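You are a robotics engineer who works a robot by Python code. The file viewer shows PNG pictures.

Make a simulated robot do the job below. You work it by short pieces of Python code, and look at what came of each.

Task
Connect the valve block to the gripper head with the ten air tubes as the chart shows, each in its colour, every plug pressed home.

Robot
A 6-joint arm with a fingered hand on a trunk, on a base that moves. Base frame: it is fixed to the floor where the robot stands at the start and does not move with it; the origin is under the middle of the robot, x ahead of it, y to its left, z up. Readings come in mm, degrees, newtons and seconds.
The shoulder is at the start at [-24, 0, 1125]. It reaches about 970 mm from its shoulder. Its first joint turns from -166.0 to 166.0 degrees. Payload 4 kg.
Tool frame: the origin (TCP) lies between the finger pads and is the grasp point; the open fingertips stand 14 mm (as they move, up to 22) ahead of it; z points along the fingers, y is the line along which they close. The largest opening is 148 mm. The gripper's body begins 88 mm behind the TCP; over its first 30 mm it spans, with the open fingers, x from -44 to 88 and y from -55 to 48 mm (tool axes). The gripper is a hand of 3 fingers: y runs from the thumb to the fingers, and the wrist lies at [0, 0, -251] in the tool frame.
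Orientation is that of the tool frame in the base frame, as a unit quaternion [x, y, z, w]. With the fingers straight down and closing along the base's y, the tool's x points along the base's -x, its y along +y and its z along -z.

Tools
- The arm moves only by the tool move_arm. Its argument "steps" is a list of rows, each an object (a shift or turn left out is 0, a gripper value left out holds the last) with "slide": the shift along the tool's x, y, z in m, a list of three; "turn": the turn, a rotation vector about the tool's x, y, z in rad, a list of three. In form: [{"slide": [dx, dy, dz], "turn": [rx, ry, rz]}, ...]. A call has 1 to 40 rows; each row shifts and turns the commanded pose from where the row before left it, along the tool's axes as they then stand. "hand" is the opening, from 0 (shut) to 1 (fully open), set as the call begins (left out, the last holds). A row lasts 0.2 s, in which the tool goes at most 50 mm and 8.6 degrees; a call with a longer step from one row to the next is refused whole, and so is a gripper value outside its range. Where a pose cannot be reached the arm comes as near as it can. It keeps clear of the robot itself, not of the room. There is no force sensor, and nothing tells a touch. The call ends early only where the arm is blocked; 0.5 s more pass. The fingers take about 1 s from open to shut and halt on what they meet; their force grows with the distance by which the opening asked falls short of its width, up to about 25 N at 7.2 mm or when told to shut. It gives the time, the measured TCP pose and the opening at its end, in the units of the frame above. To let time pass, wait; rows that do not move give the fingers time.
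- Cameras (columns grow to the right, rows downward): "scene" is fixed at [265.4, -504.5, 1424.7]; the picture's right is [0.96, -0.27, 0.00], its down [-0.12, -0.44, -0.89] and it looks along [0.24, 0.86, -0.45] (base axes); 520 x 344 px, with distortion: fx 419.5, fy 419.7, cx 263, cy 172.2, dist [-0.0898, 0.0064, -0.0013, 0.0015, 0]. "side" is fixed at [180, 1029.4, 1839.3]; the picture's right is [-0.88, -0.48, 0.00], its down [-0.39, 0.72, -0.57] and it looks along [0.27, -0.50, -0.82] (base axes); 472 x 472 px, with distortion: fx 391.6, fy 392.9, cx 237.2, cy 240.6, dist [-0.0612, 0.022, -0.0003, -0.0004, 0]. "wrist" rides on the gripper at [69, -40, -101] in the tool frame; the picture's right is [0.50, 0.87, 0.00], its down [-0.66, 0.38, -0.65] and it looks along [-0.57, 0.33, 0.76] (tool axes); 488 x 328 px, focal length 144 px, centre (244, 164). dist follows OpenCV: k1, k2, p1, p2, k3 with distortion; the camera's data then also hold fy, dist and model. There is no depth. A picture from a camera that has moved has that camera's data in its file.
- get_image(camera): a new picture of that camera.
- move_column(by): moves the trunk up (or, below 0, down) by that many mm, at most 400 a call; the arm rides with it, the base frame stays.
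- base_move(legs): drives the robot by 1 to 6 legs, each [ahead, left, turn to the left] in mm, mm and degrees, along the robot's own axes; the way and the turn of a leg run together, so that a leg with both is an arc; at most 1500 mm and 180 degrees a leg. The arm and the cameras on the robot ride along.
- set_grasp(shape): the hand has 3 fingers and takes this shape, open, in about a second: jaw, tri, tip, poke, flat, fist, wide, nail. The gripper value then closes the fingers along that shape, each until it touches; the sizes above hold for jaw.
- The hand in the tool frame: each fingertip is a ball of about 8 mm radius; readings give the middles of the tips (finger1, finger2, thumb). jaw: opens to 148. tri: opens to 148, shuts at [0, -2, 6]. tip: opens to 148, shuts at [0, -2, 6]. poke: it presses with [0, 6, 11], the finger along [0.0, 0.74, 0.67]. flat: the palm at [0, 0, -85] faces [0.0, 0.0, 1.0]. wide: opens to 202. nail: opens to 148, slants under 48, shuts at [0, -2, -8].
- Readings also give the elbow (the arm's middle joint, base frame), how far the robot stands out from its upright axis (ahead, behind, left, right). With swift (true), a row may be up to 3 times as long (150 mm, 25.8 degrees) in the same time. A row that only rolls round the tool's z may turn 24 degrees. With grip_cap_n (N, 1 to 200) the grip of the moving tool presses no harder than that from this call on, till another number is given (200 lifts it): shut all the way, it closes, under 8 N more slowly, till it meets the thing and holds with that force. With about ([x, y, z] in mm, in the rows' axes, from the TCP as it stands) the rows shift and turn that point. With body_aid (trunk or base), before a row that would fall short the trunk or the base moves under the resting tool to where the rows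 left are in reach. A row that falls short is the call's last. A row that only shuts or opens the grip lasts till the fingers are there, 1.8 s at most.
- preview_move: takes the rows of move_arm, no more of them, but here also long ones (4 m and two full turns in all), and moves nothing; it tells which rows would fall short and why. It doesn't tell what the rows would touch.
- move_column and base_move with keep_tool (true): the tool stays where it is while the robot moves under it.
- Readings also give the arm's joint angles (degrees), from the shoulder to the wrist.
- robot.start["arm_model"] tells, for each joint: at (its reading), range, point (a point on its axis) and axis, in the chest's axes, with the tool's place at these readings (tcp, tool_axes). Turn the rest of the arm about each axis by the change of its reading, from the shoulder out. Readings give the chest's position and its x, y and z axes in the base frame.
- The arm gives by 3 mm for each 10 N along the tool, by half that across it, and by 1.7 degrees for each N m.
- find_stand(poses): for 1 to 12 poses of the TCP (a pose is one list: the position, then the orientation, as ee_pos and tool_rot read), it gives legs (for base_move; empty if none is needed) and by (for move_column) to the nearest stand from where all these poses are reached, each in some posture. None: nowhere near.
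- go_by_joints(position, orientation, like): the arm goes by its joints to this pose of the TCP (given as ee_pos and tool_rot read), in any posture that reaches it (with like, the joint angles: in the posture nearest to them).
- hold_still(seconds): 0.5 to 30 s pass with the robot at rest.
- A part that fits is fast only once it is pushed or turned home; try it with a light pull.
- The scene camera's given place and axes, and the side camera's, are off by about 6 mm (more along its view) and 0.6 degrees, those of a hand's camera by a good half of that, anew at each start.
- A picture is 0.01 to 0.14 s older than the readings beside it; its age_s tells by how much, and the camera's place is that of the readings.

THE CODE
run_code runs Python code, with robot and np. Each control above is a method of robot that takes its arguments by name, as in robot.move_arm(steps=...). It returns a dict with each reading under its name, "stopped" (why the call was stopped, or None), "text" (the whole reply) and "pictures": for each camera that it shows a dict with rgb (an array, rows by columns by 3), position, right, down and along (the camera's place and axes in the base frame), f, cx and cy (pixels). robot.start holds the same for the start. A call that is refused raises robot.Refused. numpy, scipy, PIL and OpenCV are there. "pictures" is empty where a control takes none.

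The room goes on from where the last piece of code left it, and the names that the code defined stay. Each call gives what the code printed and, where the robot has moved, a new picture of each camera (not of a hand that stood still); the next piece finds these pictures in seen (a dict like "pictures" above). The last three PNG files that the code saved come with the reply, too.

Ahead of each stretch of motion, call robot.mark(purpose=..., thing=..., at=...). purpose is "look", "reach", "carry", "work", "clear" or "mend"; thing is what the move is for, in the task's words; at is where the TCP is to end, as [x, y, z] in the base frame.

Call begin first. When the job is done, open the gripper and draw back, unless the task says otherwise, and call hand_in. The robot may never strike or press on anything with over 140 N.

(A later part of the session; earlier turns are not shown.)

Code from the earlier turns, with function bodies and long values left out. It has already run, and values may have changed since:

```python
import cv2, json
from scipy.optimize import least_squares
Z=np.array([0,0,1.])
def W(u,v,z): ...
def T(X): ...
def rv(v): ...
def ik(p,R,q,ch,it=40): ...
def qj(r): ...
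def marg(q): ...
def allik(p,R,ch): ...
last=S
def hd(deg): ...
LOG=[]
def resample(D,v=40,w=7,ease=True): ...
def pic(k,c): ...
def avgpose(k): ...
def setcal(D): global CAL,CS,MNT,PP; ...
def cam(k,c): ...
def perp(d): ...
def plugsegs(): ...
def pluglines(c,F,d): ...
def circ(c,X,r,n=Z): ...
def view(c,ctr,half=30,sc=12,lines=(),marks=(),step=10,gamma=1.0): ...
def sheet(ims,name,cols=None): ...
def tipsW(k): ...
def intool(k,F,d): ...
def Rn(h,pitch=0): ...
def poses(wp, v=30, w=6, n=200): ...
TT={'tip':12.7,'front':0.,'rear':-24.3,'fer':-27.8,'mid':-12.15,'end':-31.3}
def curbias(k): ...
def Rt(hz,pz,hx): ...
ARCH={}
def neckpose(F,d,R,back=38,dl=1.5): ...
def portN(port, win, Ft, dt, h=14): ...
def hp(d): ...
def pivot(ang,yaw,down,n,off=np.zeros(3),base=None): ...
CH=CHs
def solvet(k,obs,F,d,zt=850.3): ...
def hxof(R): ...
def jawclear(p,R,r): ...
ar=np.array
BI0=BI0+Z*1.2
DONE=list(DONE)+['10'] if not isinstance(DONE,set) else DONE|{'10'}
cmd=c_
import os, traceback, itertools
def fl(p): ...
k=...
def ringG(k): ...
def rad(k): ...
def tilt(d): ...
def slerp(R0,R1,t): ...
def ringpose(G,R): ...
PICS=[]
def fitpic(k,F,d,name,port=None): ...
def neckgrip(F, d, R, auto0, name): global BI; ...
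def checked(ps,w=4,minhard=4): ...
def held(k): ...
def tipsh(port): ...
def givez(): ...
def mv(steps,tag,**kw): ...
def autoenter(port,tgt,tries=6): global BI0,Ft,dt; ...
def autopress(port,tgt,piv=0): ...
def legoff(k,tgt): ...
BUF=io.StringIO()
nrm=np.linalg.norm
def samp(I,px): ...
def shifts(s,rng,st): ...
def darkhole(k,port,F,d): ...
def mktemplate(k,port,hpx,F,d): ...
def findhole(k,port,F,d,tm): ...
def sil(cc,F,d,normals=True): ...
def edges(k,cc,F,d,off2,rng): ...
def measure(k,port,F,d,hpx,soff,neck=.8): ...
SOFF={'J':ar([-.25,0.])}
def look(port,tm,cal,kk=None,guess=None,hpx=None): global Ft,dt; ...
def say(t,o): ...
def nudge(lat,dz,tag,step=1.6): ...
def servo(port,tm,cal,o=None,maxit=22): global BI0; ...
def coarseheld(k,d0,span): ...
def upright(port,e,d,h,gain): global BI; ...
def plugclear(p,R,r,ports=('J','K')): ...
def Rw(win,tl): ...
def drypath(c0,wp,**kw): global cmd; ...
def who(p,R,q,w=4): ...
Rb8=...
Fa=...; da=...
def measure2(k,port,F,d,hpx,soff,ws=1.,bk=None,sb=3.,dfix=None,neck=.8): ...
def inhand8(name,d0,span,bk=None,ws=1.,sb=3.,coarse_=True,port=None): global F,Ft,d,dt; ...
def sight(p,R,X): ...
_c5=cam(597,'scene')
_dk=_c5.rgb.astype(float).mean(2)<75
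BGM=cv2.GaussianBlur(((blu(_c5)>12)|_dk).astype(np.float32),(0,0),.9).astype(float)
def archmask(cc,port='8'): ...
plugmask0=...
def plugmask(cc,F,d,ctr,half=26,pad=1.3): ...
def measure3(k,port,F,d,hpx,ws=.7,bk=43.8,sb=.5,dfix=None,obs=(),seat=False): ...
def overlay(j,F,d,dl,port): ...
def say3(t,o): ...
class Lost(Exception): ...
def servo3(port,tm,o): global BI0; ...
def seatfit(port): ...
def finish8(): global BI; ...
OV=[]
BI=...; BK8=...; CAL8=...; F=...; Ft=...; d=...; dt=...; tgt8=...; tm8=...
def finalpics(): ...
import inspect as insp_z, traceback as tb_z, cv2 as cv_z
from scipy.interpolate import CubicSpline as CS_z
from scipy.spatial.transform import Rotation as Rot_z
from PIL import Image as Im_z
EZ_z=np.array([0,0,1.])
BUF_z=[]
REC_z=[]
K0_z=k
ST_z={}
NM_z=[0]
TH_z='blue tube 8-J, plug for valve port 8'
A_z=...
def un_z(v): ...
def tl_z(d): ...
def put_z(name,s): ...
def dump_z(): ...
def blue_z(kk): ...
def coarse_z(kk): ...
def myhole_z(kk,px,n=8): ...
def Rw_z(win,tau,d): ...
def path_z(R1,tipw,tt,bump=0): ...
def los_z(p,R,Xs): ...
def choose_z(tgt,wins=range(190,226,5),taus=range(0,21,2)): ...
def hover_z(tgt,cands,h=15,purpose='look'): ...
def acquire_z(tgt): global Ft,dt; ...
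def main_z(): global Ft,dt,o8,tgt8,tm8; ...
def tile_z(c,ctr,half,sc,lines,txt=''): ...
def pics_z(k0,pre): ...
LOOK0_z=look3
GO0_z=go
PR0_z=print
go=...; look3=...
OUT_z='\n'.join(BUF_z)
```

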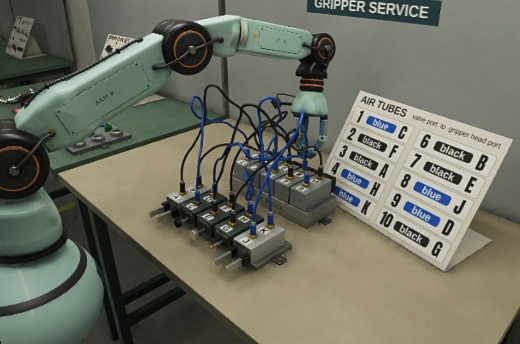

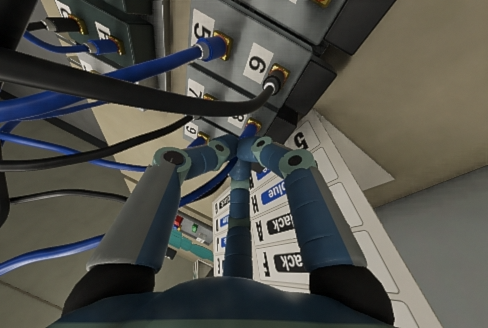

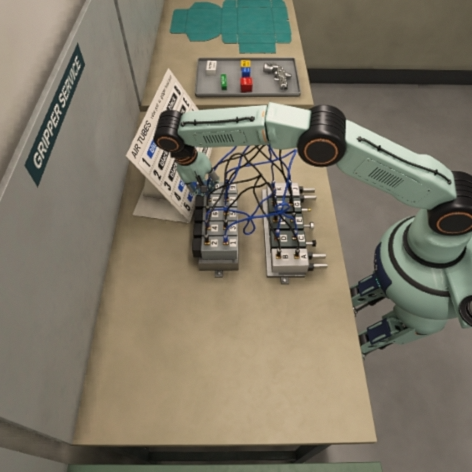

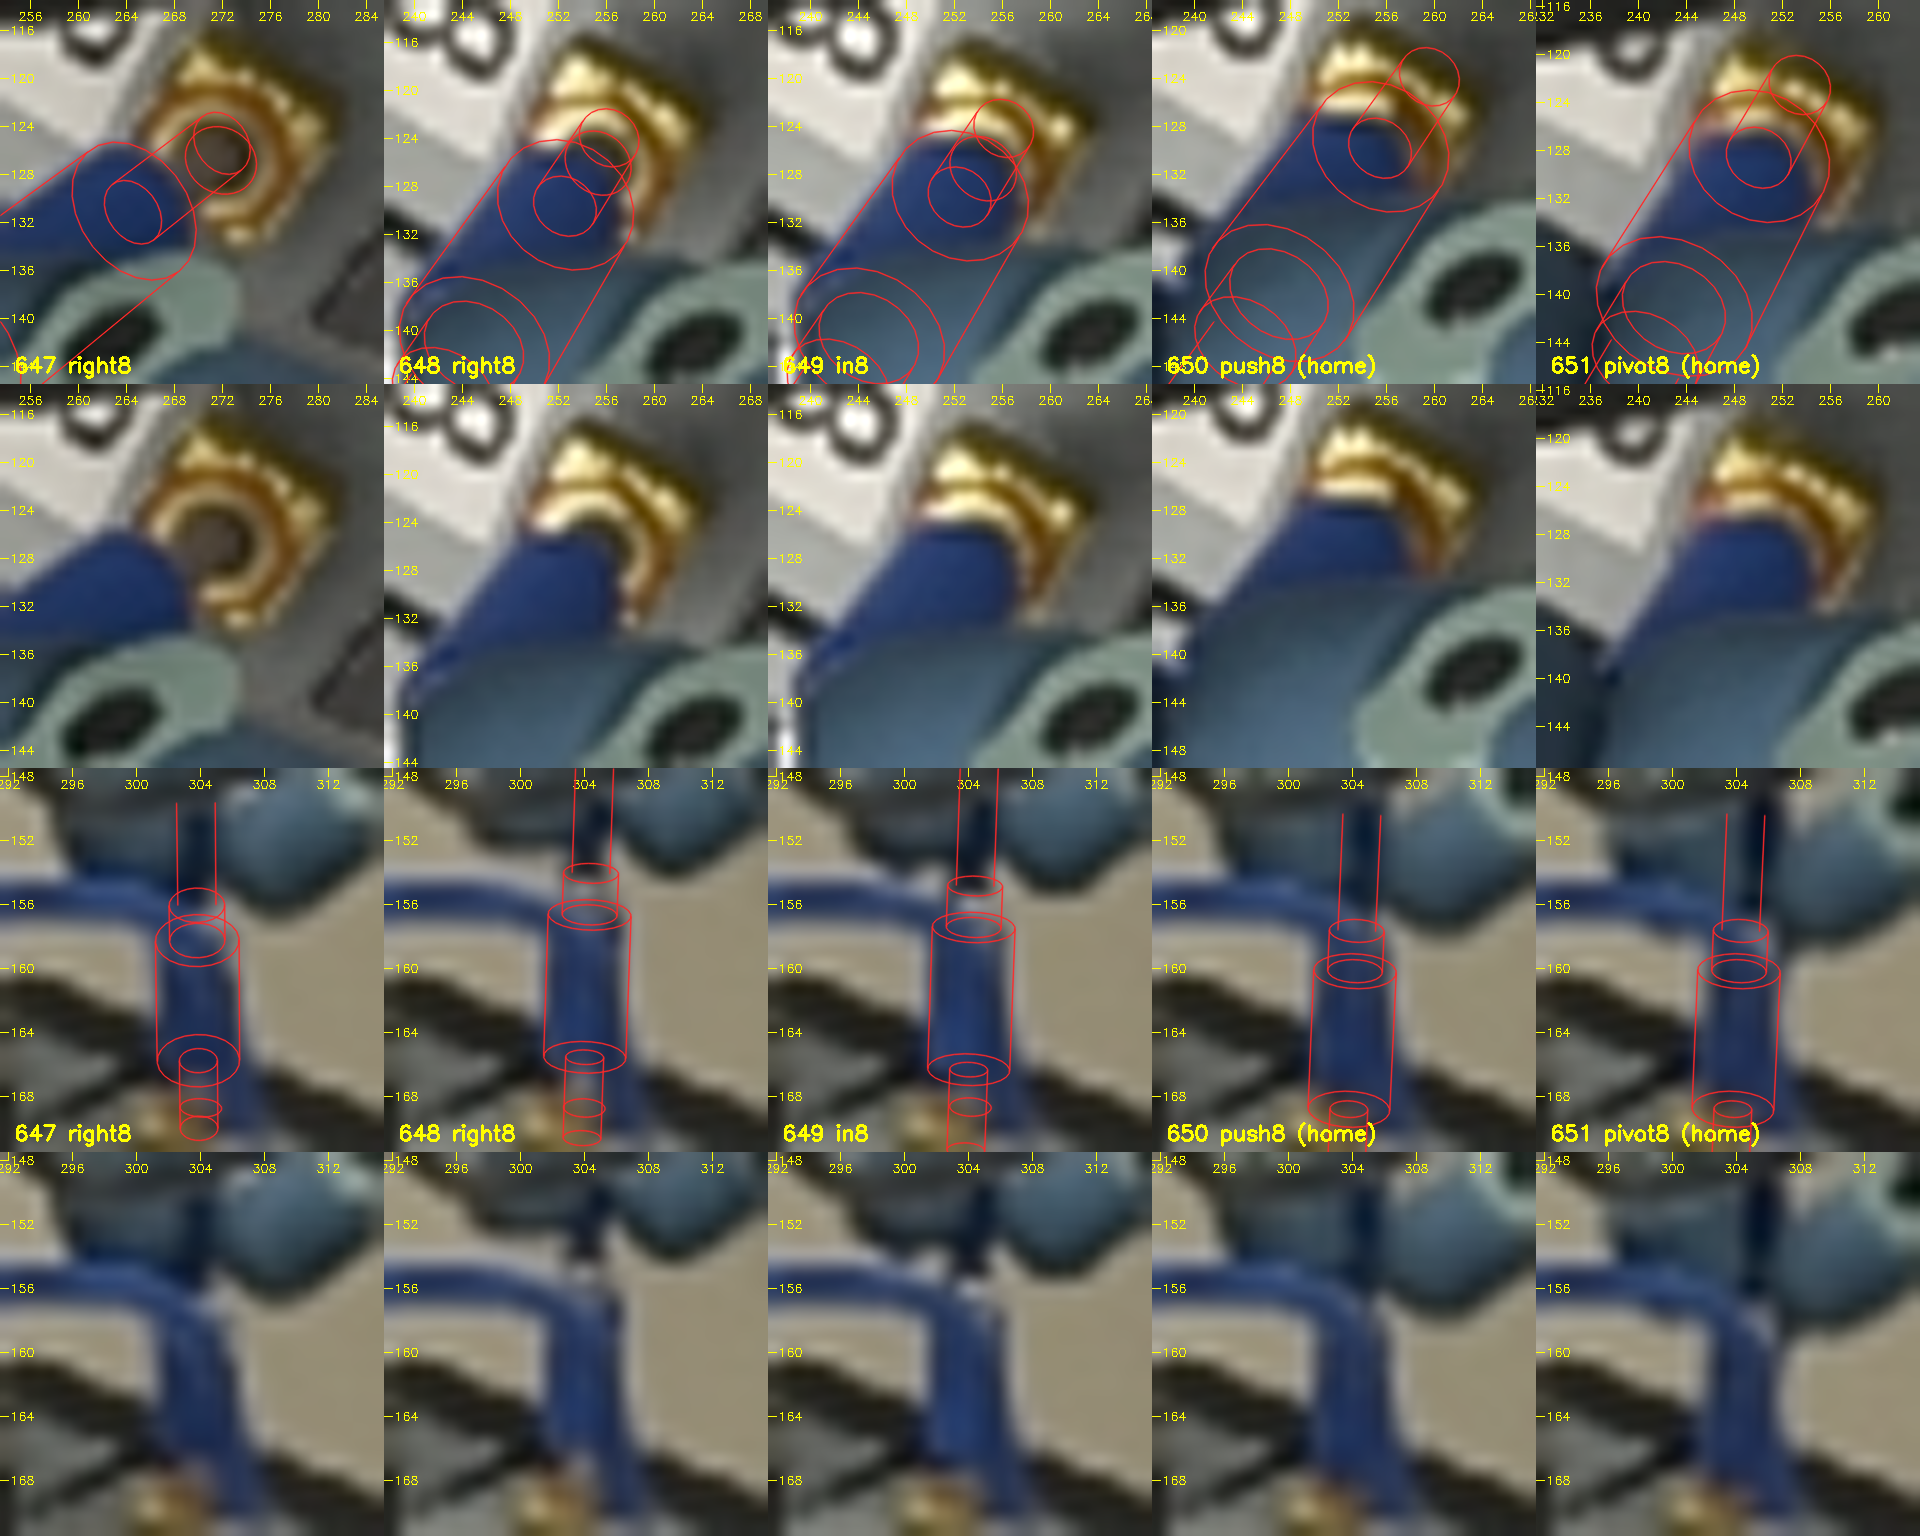

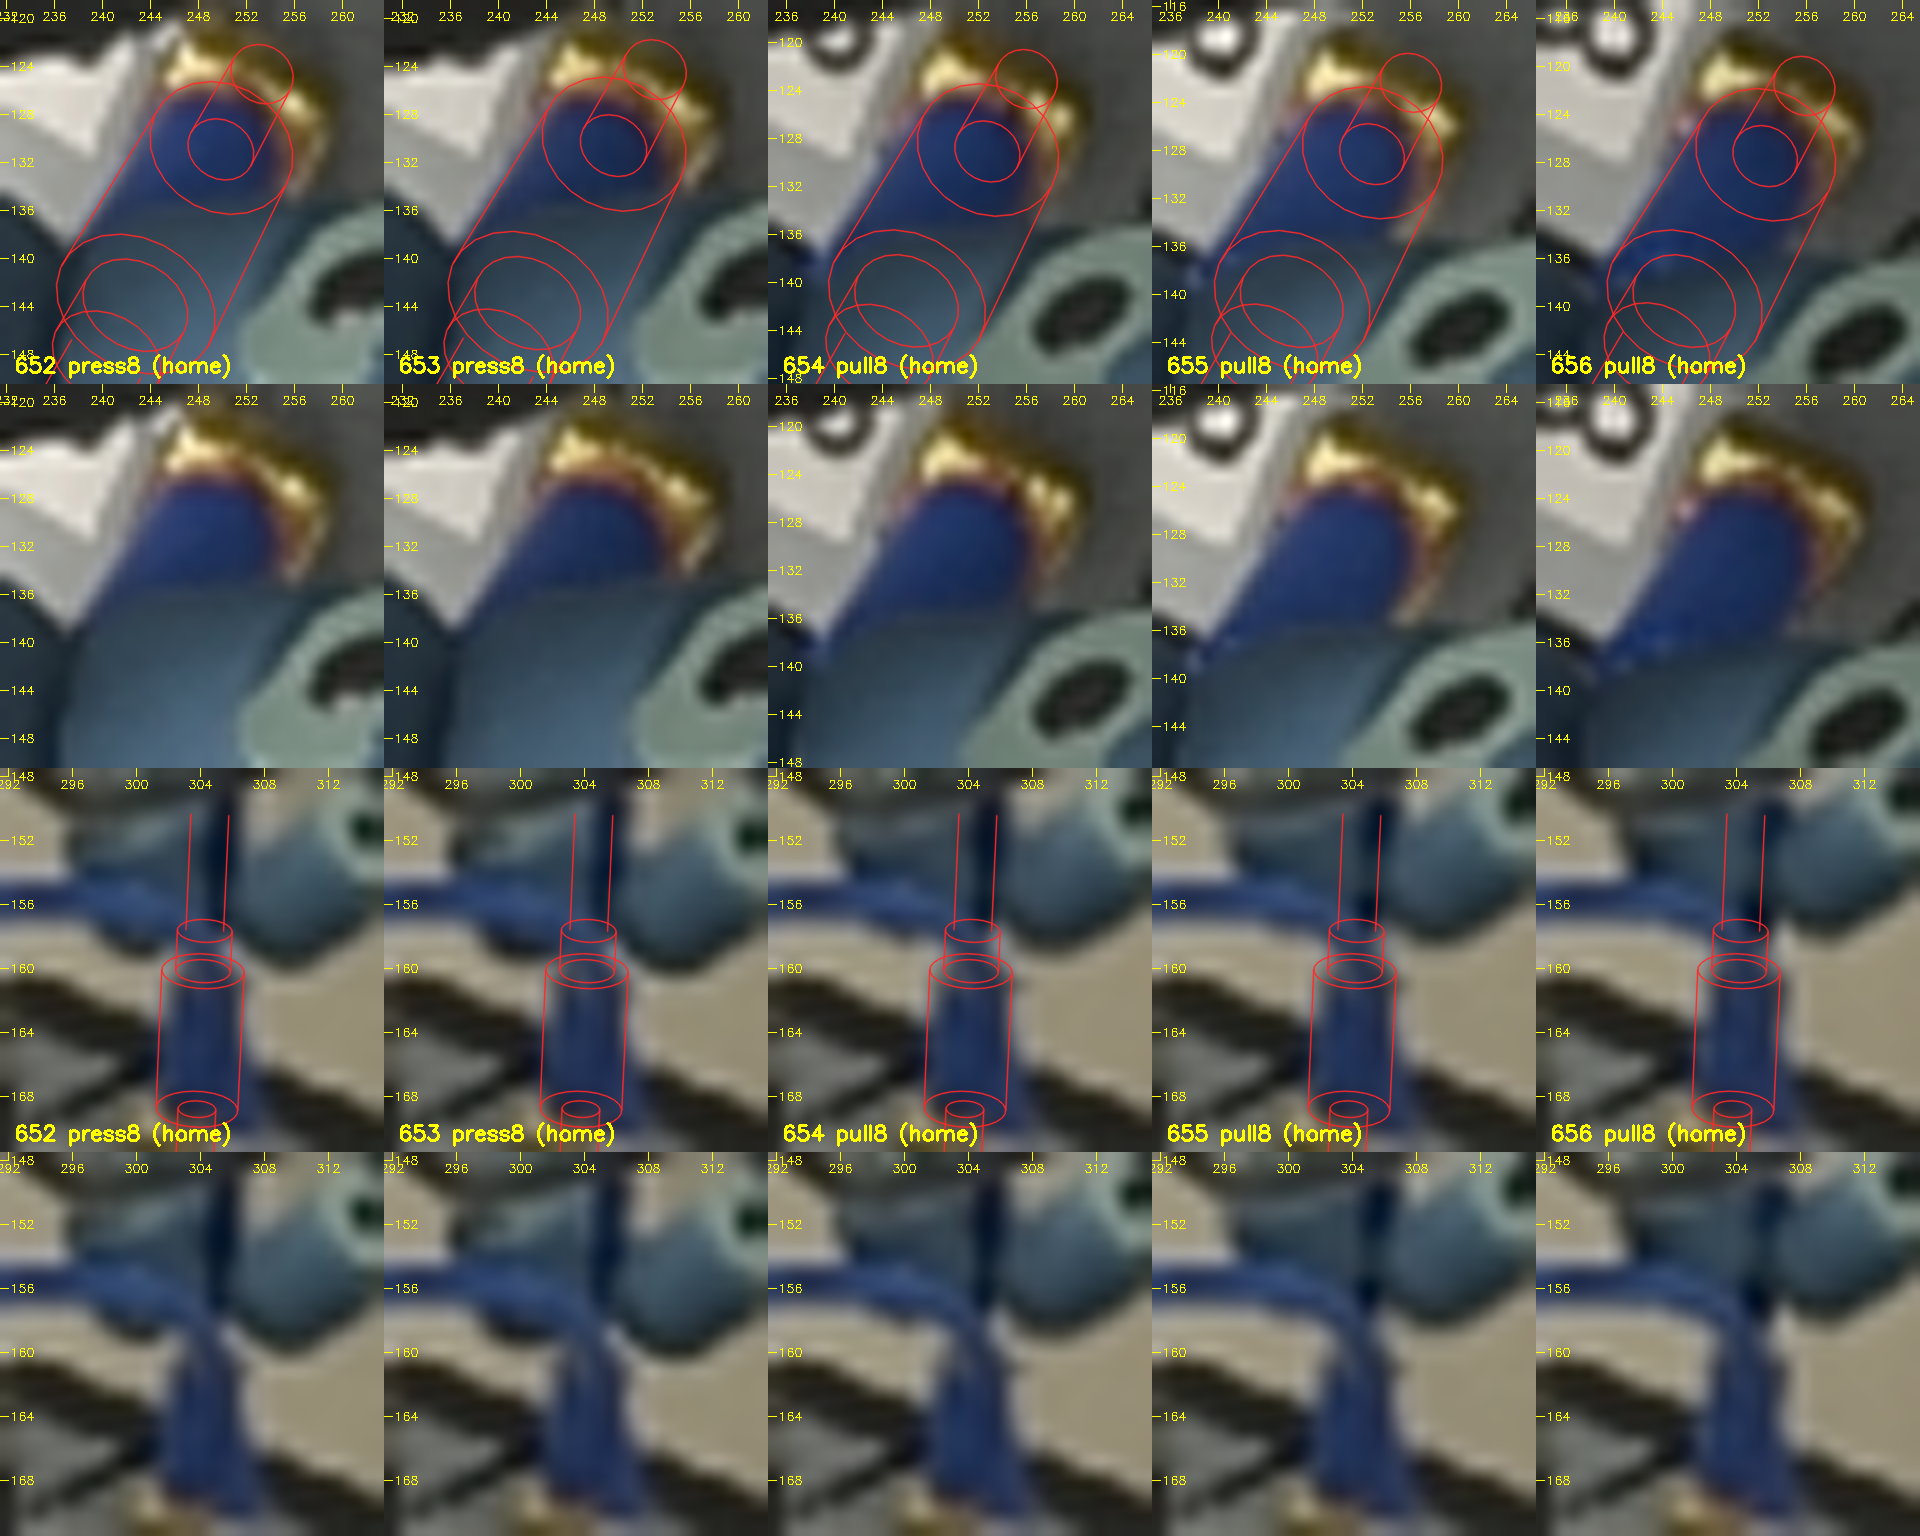

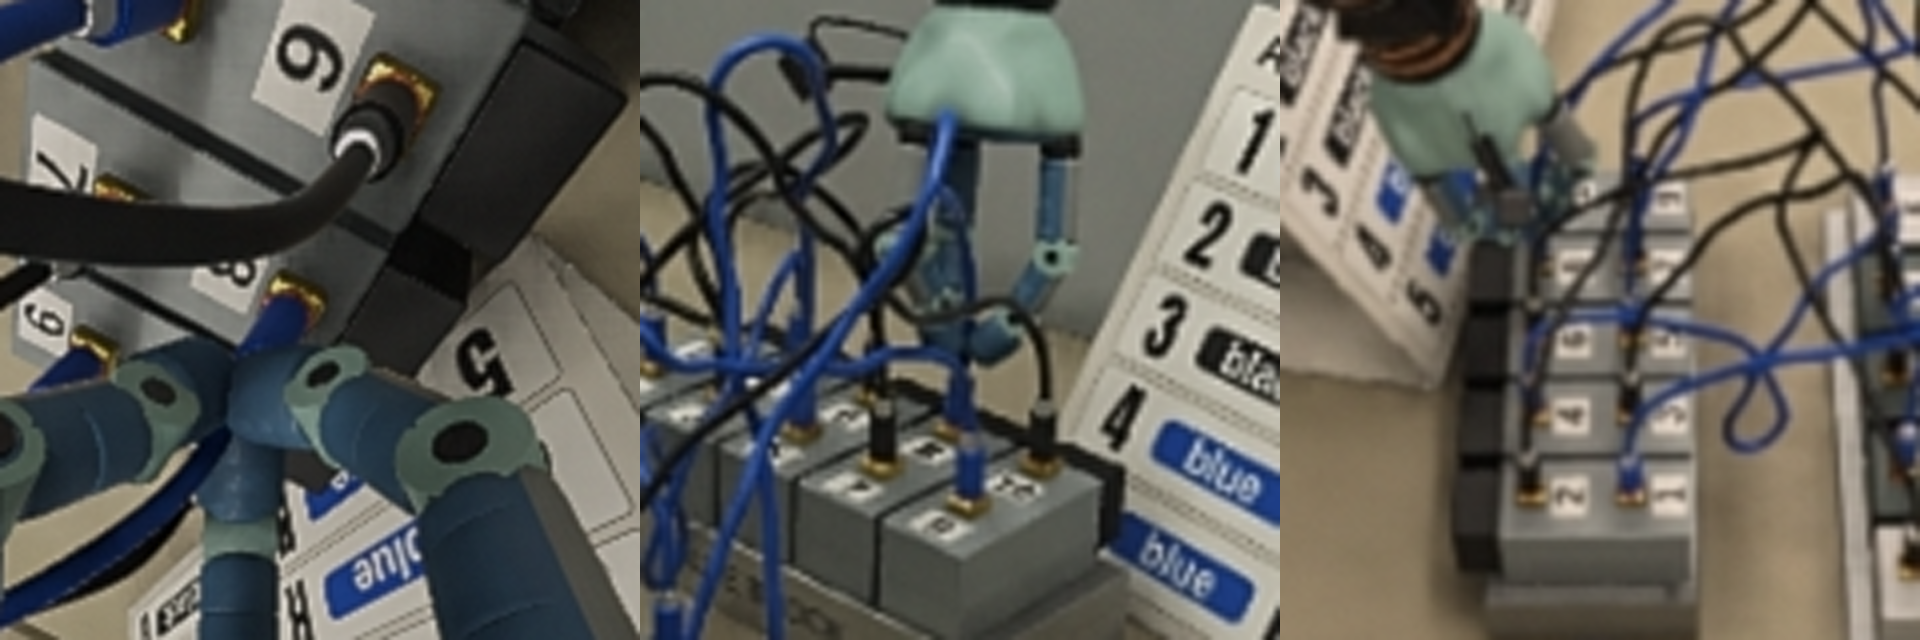

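View /workdir/runs/start0/zsrc0.txt

```text
     1	def servo3(port,tm,o):
     2	    global BI0
     3	    k0=k; hv=None
     4	    try:
     5	        for rnd,dith in enumerate((0,.8,-.8,0)):
     6	            if k-k0>34: break
     7	            robot.mark(purpose='work' if rnd==0 else 'mend',thing='plug into port '+port,at=fl(cmd[0]-Z*12)); nfix=0; hv=None
     8	            for _ in range(6):
     9	                o=o or look3(port,tm); say3('air',o); h=o['e'][2]; m=o['e']*[1,1,0]; tau=tilt(o['d'])
    10	                if not o['ok'] or nrm(m)>14 or h>22 or tau>21: raise Lost()
    11	                xh=o['d']*[1,1,0]/max(nrm(o['d'][:2]),1e-6) if tau>=5 else np.cross(o['vw'],Z); yh=np.cross(Z,xh); ay=yh*dith; mm=m-ay+(.9*xh if tau>=5 else 0); BI0=curbias(k); ref=o
    12	                if h>5.5: nudge(-mm,3.4-h,'near'+port,2.6)
    13	                elif nrm(mm)>.65 and nfix<2: nudge(-mm*.9,max(2.,h-1.1)-h,'near'+port); nfix+=1
    14	                else: break
    15	                o=None
    16	            if o is None: raise Lost()
    17	            ax=(ref['fpx']-ref['px'])/nrm(ref['fpx']-ref['px']); dfx=[ref['d']]
    18	            def C(t,guess=None):
    19	                o=look3(port,tm,dfix=dfx[0],guess=guess); o['pb']=float((o['fpx']-ref['fpx'])@ax); say3('%s hv%.1f g%.1f'%(t,hv,givez()),o)
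    20	                if not o['ok']: raise Lost()
    21	                return o
    22	            nudge(-mm*.7,-1.8-h,'touch'+port); hv=-1.8; o=C('touch')
    23	            for _ in range(2):
    24	                if o['pb']<.2: nudge(0*Z,-1.2,'touch'+port); hv-=1.2; o=C('touch')
    25	            hc=hv+o['pb']/.33 if o['pb']>=.2 else None; good=True
    26	            def off_rim(o):
    27	                r=o['m0']-ay; al=r@o['vw']; lt=r-al*o['vw']; return nrm(lt)>.9 or not -.9<al<.9+.9*max(0,min(-hv,2.5))
    28	            if tau>=5:
    29	                my=float((o['m0']-ay)@yh); al=float((o['m0']-ay)@o['vw'])
    30	                if abs(my)>.8 and o['pb']>=.2 and (al<0 or hv>-2.5): s=-yh*(my+.4*np.sign(my)); mv([s*.5,s],'feel'+port); o=C('feel')
    31	                mv([xh*a-Z*b for a,b in ((1,0),(2.2,.1),(3.5,.3),(5,.5))],'right'+port); hv-=.5; Fh,dh=held(k); G=ringG(k); gs_=[]
    32	                for fr_ in (0,.5,1):
    33	                    dd=Fh+14*dh-xh*4*fr_-G; d0=Fh+14*dh-G; d2=dh+dd/nrm(dd)-d0/nrm(d0); d2/=nrm(d2); gs_.append((Fh+14*dh-xh*4*fr_-14*d2,d2))
    34	                o=C('catch',gs_[1])
    35	                if o['m0']@xh>2.6 or nrm(o['m0'])>5: good=False
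    36	                elif tilt(o['d'])>3:
    37	                    s=o['d']*[1,1,0]*(BK8+14)*1.05; tip0=o['F']+14*o['d']; n=max(3,int(np.ceil(nrm(s)/2))); go(pivot(4,0,.6,n,s),tag='right'+port); hv-=.6; dfx[0]=-Z; o=C('upright',(tip0+Z*13.5,-Z)); good=nrm(o['m0'])<5 and tilt(o['d'])<8
    38	                else: dfx[0]=o['d']
    39	            else:
    40	                for _ in range(3):
    41	                    if not (off_rim(o) and nrm(o['m0'])<3.5): break
    42	                    dz=float(np.clip((o['pb']-.5)/.33,-.6,max(0,-1.-hv))); hv+=dz; r=o['m0']-ay; s=-r*(1+.5/max(nrm(r),.4)); mv([Z*dz,Z*dz+s*.5,Z*dz+s],'feel'+port); o=C('feel')
    43	                good=nrm(o['m0'])<3.5
    44	            if good:
    45	                if hv>-3.7: nudge(0*Z,-4.3-hv,'in'+port); hv=-4.3; o=C('in')
    46	                D1=o['D']; nudge(0*Z,-3.2,'in'+port); hv-=3.2; o=C('in'); dD=D1-o['D']
    47	                if dD>=1.2 and nrm(o['e'][:2])<4: return o
    48	                if dD>.4 and givez()<4.6:
    49	                    D1=o['D']; nudge(0*Z,-2.6,'in'+port); hv-=2.6; o=C('in')
    50	                    if D1-o['D']>.8 and nrm(o['e'][:2])<4: return o
    51	            if hc is not None: CAL8[0]+=.6*float(np.clip(hc,-2,2))
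    52	            nudge(0*Z,4.3-hv,'up'+port,2.6); hv=None; o=None
    53	        look3(port,tm)
    54	    except Lost:
    55	        print('lost sight')
    56	        if hv is not None: nudge(0*Z,4.3-hv,'up'+port,2.6); look3(port,tm)
    57	    return None
    58	
    59	def look3(port,tm,dfix=None,hpx=None,guess=None):
    60	    global Ft,dt
    61	    Fh,dh=guess or held(k); hq=None
    62	    if hpx is None and tm is not None:
    63	        hpx,cost,fr=findhole(k,port,Fh,dh,tm); hq=(round(cost),round(fr,2))
    64	        if fr<.15 or cost>75: hpx=None
    65	    F,d,dl,q=measure3(k,port,Fh,dh,hpx,bk=BK8,sb=.6 if dfix is None else 2.,dfix=dfix); cw=cam(k,'wrist'); tip=F+14*d; px=cw.proj(tip); hole=PP[port]-dl; z=tip[2]-hole[2]-CAL8[0]; fpx=cw.proj(F); ok=q[0]>=8 and q[2]<.55 and hpx is not None
    66	    e=cw.onz(px+CAL8[1],hole[2]+z)-hole; m0=cw.onz(px+CAL8[1],hole[2])-hole; up=cw.proj(hole+Z*10)-cw.proj(hole); up/=nrm(up); vw=(cw.p-hole)*[1,1,0]
    67	    if q[0]>=8 and q[2]<.55: p,R=avgpose(k); Ft=R.T@(F-p); dt=R.T@d
    68	    overlay(k,F,d,dl,port); return dict(e=e,m0=m0,F=F,d=d,px=px,fpx=fpx,q=q,hq=hq,ok=ok,hpx=hpx,back=float((F-ringG(k))@d),D=float((fpx-cw.proj(hole))@up),vw=vw/nrm(vw),hole=hole)
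    69	
    70	def measure3(k,port,F,d,hpx,ws=.7,bk=43.8,sb=.5,dfix=None,obs=(),seat=False):
    71	    cw=cam(k,'wrist'); cs=cam(k,'scene'); tw=tipsW(k); G=tw.mean(0); dl=np.zeros(3); soff=SOFF[port]; AM=archmask(cw,port)
    72	    if hpx is not None: r=cw.ray(ar(hpx,float)); r=r/nrm(r); q=PP[port]-cw.p; dl=q-(q@r)*r
    73	    for rng in (3,2.4,2,1.8):
    74	        Ew,Nw=edges(k,cw,F,d,np.zeros(2),rng); Es,Ns=edges(k,cs,F+dl,d,soff,1.6); ow=np.isfinite(Ew[:,0])&(samp(AM,sil(cw,F,d,False))>.5); os_=np.isfinite(Es[:,0])&(samp(BGM,sil(cs,F+dl,d,False)+soff)<.15)&(ws>0)
    75	        a,b=perp(d); vp=np.cross(np.cross(d,F-cw.p),d); vp/=nrm(vp)
    76	        def Fd(x): dd=d+a*x[3]/20+b*x[4]/20; return F+x[:3],dd/nrm(dd)
    77	        def raw(x): F_,d_=Fd(x); return (((sil(cw,F_,d_,False)-Ew)*Nw).sum(1)+x[5])[ow],(((sil(cs,F_+dl,d_,False)+soff-Es)*Ns).sum(1)+x[6])[os_]
    78	        def f(x):
    79	            F_,d_=Fd(x); rw,rs=raw(x); r=np.r_[rw/.35,rs/.3*ws]; r=r/(1+(r/2)**2)**.35
    80	            if seat: pr_=np.r_[(F_+dl-PP[port])[:2]/.6,d_[:2]/.03]
    81	            else:
    82	                q=tw-F_; ds=nrm(q-np.outer(q@d_,d_),axis=1); g=G-F_; pr_=np.r_[(ds-ds.mean())/.7,(g-(g@d_)*d_)/2.,(-(g@d_)-bk)/sb,0 if dfix is None else (d_-dfix)@vp/.025]
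    83	            ob_=[((cw if c=='wrist' else cs).proj(F_+d_*TT[n])+(0 if c=='wrist' else soff)-ar(px))/ar(sg) for c,n,px,sg in obs]
    84	            return np.r_[r,pr_,(x[5]+.3)/.2,(x[6]+.23)/.15,x[:5]*.03,np.ravel(ob_)]
    85	        s_=least_squares(f,np.zeros(7),max_nfev=25); rw,rs=raw(s_.x); F,d=Fd(s_.x)
    86	    md=lambda r: round(float(np.median(np.abs(r))),2) if len(r) else 0
    87	    return F,d,dl,(int(ow.sum()),int(os_.sum()),md(rw),md(rs))
    88	
    89	def autopress(port,tgt,piv=0):
    90	    robot.mark(purpose='work',thing='press the plug home in port '+port,at=fl(cmd[0]-Z*26))
    91	    def off(g): o=(tgt-ringG(k))*[1,1,0]*g; m=np.linalg.norm(o); return o*min(1,3/max(m,1e-6))
    92	    def st(t): print(t,'tips',tipsh(port).round(1),'r %.1f give %.1f'%(rad(k),givez()))
    93	    mv(down(8,off(.6),2.7),'push'+port,grip_cap_n=18); st('push')
    94	    if tipsh(port)[2]>53.5 and givez()>6: print('does not go in'); return False
    95	    if piv>0: go(pivot(piv,0,6,4,off(.6)),hand=0,tag='pivot'+port,grip_cap_n=18); st('pivot'); mv(down(4,off(.5)),'press'+port)
    96	    else: mv(down(8,off(.6),2.6,lead=[0*Z]*2),'press'+port,hand=0,grip_cap_n=18)
    97	    st('press')
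    98	    for n in range(6):
    99	        g=givez(); t=tipsh(port)
   100	        if np.linalg.norm(t[:2])>7: print('ring is off the axis'); break
   101	        if (g>=10 and t[2]<=41.2) or g>=13: break
   102	        mv(down(float(np.clip((11 if t[2]<=41.2 else 13.5)-g+max(0,t[2]-40)*.5,2,6)),off(.4),2.6,hold=1),'press'+port); st('press')
   103	    s=seatfit(port); t=tipsh(port); print('seat %.1f'%s); fitpic(k,PP[port],-Z,'press%s.png'%port,port)
   104	    if not (t[2]<=41.6 and givez()>=9 and np.linalg.norm(t[:2])<=7 and s<3.2):
   105	        mv(down(-max(2,givez()-1),step=3.5),'relax'+port); print('NOT SURE it is home'); return False
   106	    robot.mark(purpose='work',thing='light pull on the plug in port '+port,at=fl(cmd[0]+Z*20)); tot=givez()+5.5; mv([Z*tot*t for t in (.35,.7,.9,1)],'pull'+port); st('pull')
   107	    for n in range(4):
   108	        g=givez()
   109	        if g<=-1.5 or tipsh(port)[2]>49.5: break
   110	        s_=float(np.clip((g+2.1)*1.5,1.8,4.5)); mv([Z*s_*.6,Z*s_],'pull'+port); st('pull')
   111	    s2=seatfit(port); print('seat after pull %.1f'%s2); fitpic(k,PP[port],-Z,'pull%s.png'%port,port)
   112	    return s2-s<2.6 and tipsh(port)[2]<=49.5 and givez()<-.8
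   113	
   114	def finish8():
   115	    global BI
   116	    robot.mark(purpose='clear',thing='plug in port 8',at=fl(W(620,-215,1160))); mv([-Z*2,-Z*3,-Z*3,-Z*3],'open8',hand=25/148); BI=curbias(k); G0=ringG(k); R0=cmd[1]; hx=hxof(R0); Rv=Rn(hx); ps=None
   117	    for lean in (0,8,16):
   118	        wp=[ringpose(G0+hd(35)*17+Z*14,slerp(R0,Rv,.2)),ringpose(G0+hd(25)*28+Z*60,slerp(R0,Rv,.6+lean/40)),ringpose(W(755,-10,1120),Rt(345,-88+lean,hx)),ringpose(W(715,-130,1145),Rt(330,-76+lean,hx)),ringpose(W(620,-215,1160),Rt(320,-80,hx))]
   119	        try: ps=checked(poses(wp,v=26,w=5.5),w=25,minhard=0); break
   120	        except RuntimeError: pass
   121	    if ps is None: ps=checked(poses(wp[:2],v=20,w=5),w=25,minhard=0); go(ps,tag='off8'); return
   122	    i=next(i for i,(p_,R_) in enumerate(ps) if T(p_+BI)[1]<-110); go(ps[:i+1],tag='off8'); go(ps[i+1:],hand=.6,tag='clear8'); print('drawn back',T(ringG(k)).round())
   123	
   124	def finalpics():
   125	    cs=cam(k,'scene'); cd=cam(k,'side'); ims=[]
   126	    for n in [str(i) for i in range(1,11)]+list('ABCDEFGHJK'):
   127	        im=view(cs,cs.proj(PP[n]+Z*12),12,16,pluglines(cs,PP[n],-Z),gamma=.7,step=10); cv2.putText(im,n,(40,50),0,1.2,(255,255,0),3); ims.append(im)
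   128	    sheet(ims,'ports.png',5); sheet([view(cd,cd.proj(W(620,80,1000)),80,6,gamma=.8,step=10),view(cs,(255,165),96,5,gamma=.8,step=10)],'c.png',2)
   129	
   130	def seatfit(port):
   131	    try:
   132	        hpx,cost,fr=findhole(k,port,PP[port],-Z,tm8); hpx=hpx if fr>.15 and cost<70 else None; best=None
   133	        for s in (1.,5.):
   134	            r=measure3(k,port,PP[port]+Z*s,-Z,hpx,ws=.4,seat=True)
   135	            if best is None or r[3][0]-8*r[3][2]>best[3][0]-8*best[3][2]: best=r
   136	        F_,d_,dl,q=best; overlay(k,F_,d_,dl,port); print('  seat fit',q,round(cost),round(fr,2)); return float((F_+dl)[2]-PP[port][2])-.6
   137	    except Exception: traceback.print_exc(); return 0.
   138	
   139	def darkhole(k,port,F,d):
   140	    cc=cam(k,'wrist'); L=np.clip(cc.rgb.astype(float).mean(2),40,125); c0=cc.proj(PP[port]); M=plugmask(cc,F,d,c0,pad=.6); th=np.arange(24)*np.pi/12; u_=np.stack([np.cos(th),np.sin(th),0*th],1); s=np.zeros(2); po=cc.proj(PP[port]+4.4*u_); pi_=cc.proj(PP[port]+2.6*u_)
   141	    for rng,st in ((3.6,.4),(.5,.1)):
   142	        S=shifts(s,rng,st); w=samp(M,po[None]+S[:,None]); sc=((samp(L,po[None]+S[:,None])-samp(L,pi_[None]+S[:,None]))*w).sum(1)/(w.sum(1)+2); i=sc.argmax(); s=S[i]
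   143	    return c0+s,float(sc[i])
   144	
   145	def mktemplate(k,port,hpx,F,d):
   146	    cc=cam(k,'wrist'); X0=cc.onz(ar(hpx,float),PP[port][2]); g=np.arange(-14,14.1,.9); O=ar([[a,b,0] for a in g for b in g if a*a+b*b<=13.5**2]); px=cc.proj(X0+O); r=X0+O-cc.p
   147	    O=O+r*(np.where(nrm(O,axis=1)>6.8,-4.,0)/r[:,2])[:,None]; w=samp(plugmask(cc,F,d,hpx),px)>.99
   148	    return O[w],samp(cc.rgb.astype(float),px[w])
   149	
   150	def findhole(k,port,F,d,tm):
   151	    cc=cam(k,'wrist'); I=cc.rgb.astype(float); c0=cc.proj(PP[port]); M=plugmask(cc,F,d,c0); O,C=tm; px=cc.proj(PP[port]+O); s=np.zeros(2)
   152	    for rng,st in ((4,.5),(.5,.1)):
   153	        S=shifts(s,rng,st); Q=px[None]+S[:,None]; w=samp(M,Q); J_=samp(I,Q); gain=((J_*C).sum(2)*w).sum(1)/(((C*C).sum(1)*w).sum(1)+1e-6)
   154	        e=np.sqrt(((J_-gain[:,None,None]*C)**2).sum(2)+225); cost=(e*w).sum(1)/(w.sum(1)+1e-6); i=cost.argmin(); s=S[i]
   155	    return c0+s,float(cost[i]),float(w[i].mean())
   156	
   157	def go(ps,hand=None,tag='',**kw):
   158	    global k
   159	    try:
   160	        with contextlib.redirect_stdout(BUF): k=run(saferows(ps),hand=hand,tag=tag,**kw)
   161	    except Exception:
   162	        print(BUF.getvalue()[-700:]); k=shot(); raise
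   163	    return k
   164	
   165	def checked(ps,w=4,minhard=4):
   166	    ps=saferows(ps); Q=qs_of(ps); hc=min(hardclear(p_+BI,R_,8+w/2,DONE) for p_,R_ in ps[2:] or ps); dq=np.abs(np.diff(np.vstack([qj(last),Q]),axis=0)).max(); mg=min(marg(q).min() for q in Q)
   167	    t=robot.preview_move(steps=torows(ps[:40]))['text']; print('rows',len(ps),'hard %.0f dq %.0f marg %.0f j5 %.0f'%(hc,dq,mg,np.abs(Q[:,4]).min()),'tubes',minclear(ps,Q,w).round().astype(int)[::2].tolist(),Q[-1].round(),t[:60])
   168	    if hc<minhard or dq>30 or mg<=0 or 'every row is in reach' not in t: raise RuntimeError('path refused by my check')
   169	    return ps
   170	
   171	def nudge(lat,dz,tag,step=1.6):
   172	    n=max(1,int(np.ceil(abs(dz)/step))); rows=([lat*.6,lat] if nrm(lat)>1.5 else [lat]) if nrm(lat)>.15 else []
   173	    if dz>0: mv([Z*dz*t for t in np.arange(1,n+1)/n]+[Z*dz+r for r in rows],tag)
   174	    else: mv(rows+[lat+Z*dz*t for t in np.arange(1,n+1)/n],tag)
   175	
   176	def down(dist,off=np.zeros(3),step=2.5,lead=[],hold=0):
   177	    n=max(2,int(np.ceil(abs(dist)/step))); return list(lead)+[-Z*dist*t+off*min(1,t*n/2) for t in list(np.arange(1,n+1)/n)+[1]*hold]
   178	
   179	def mv(steps,tag,**kw):
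   180	    p,R=cmd; return go([(p+s,R) for s in steps],tag=tag,**kw)
   181	
   182	def held(k): p,R=avgpose(k); return p+R@Ft,R@dt
   183	
   184	def say3(t,o): print(k,t,'e',T(o['e']).round(1).tolist(),'m0',T(o['m0'])[:2].round(1).tolist(),hp(o['d']),'bk%.1f D%.1f pb%.2f'%(o['back'],o['D'],o.get('pb',0)),str(o['q']).replace(' ',''),o['hq'])
   185	
   186	
```

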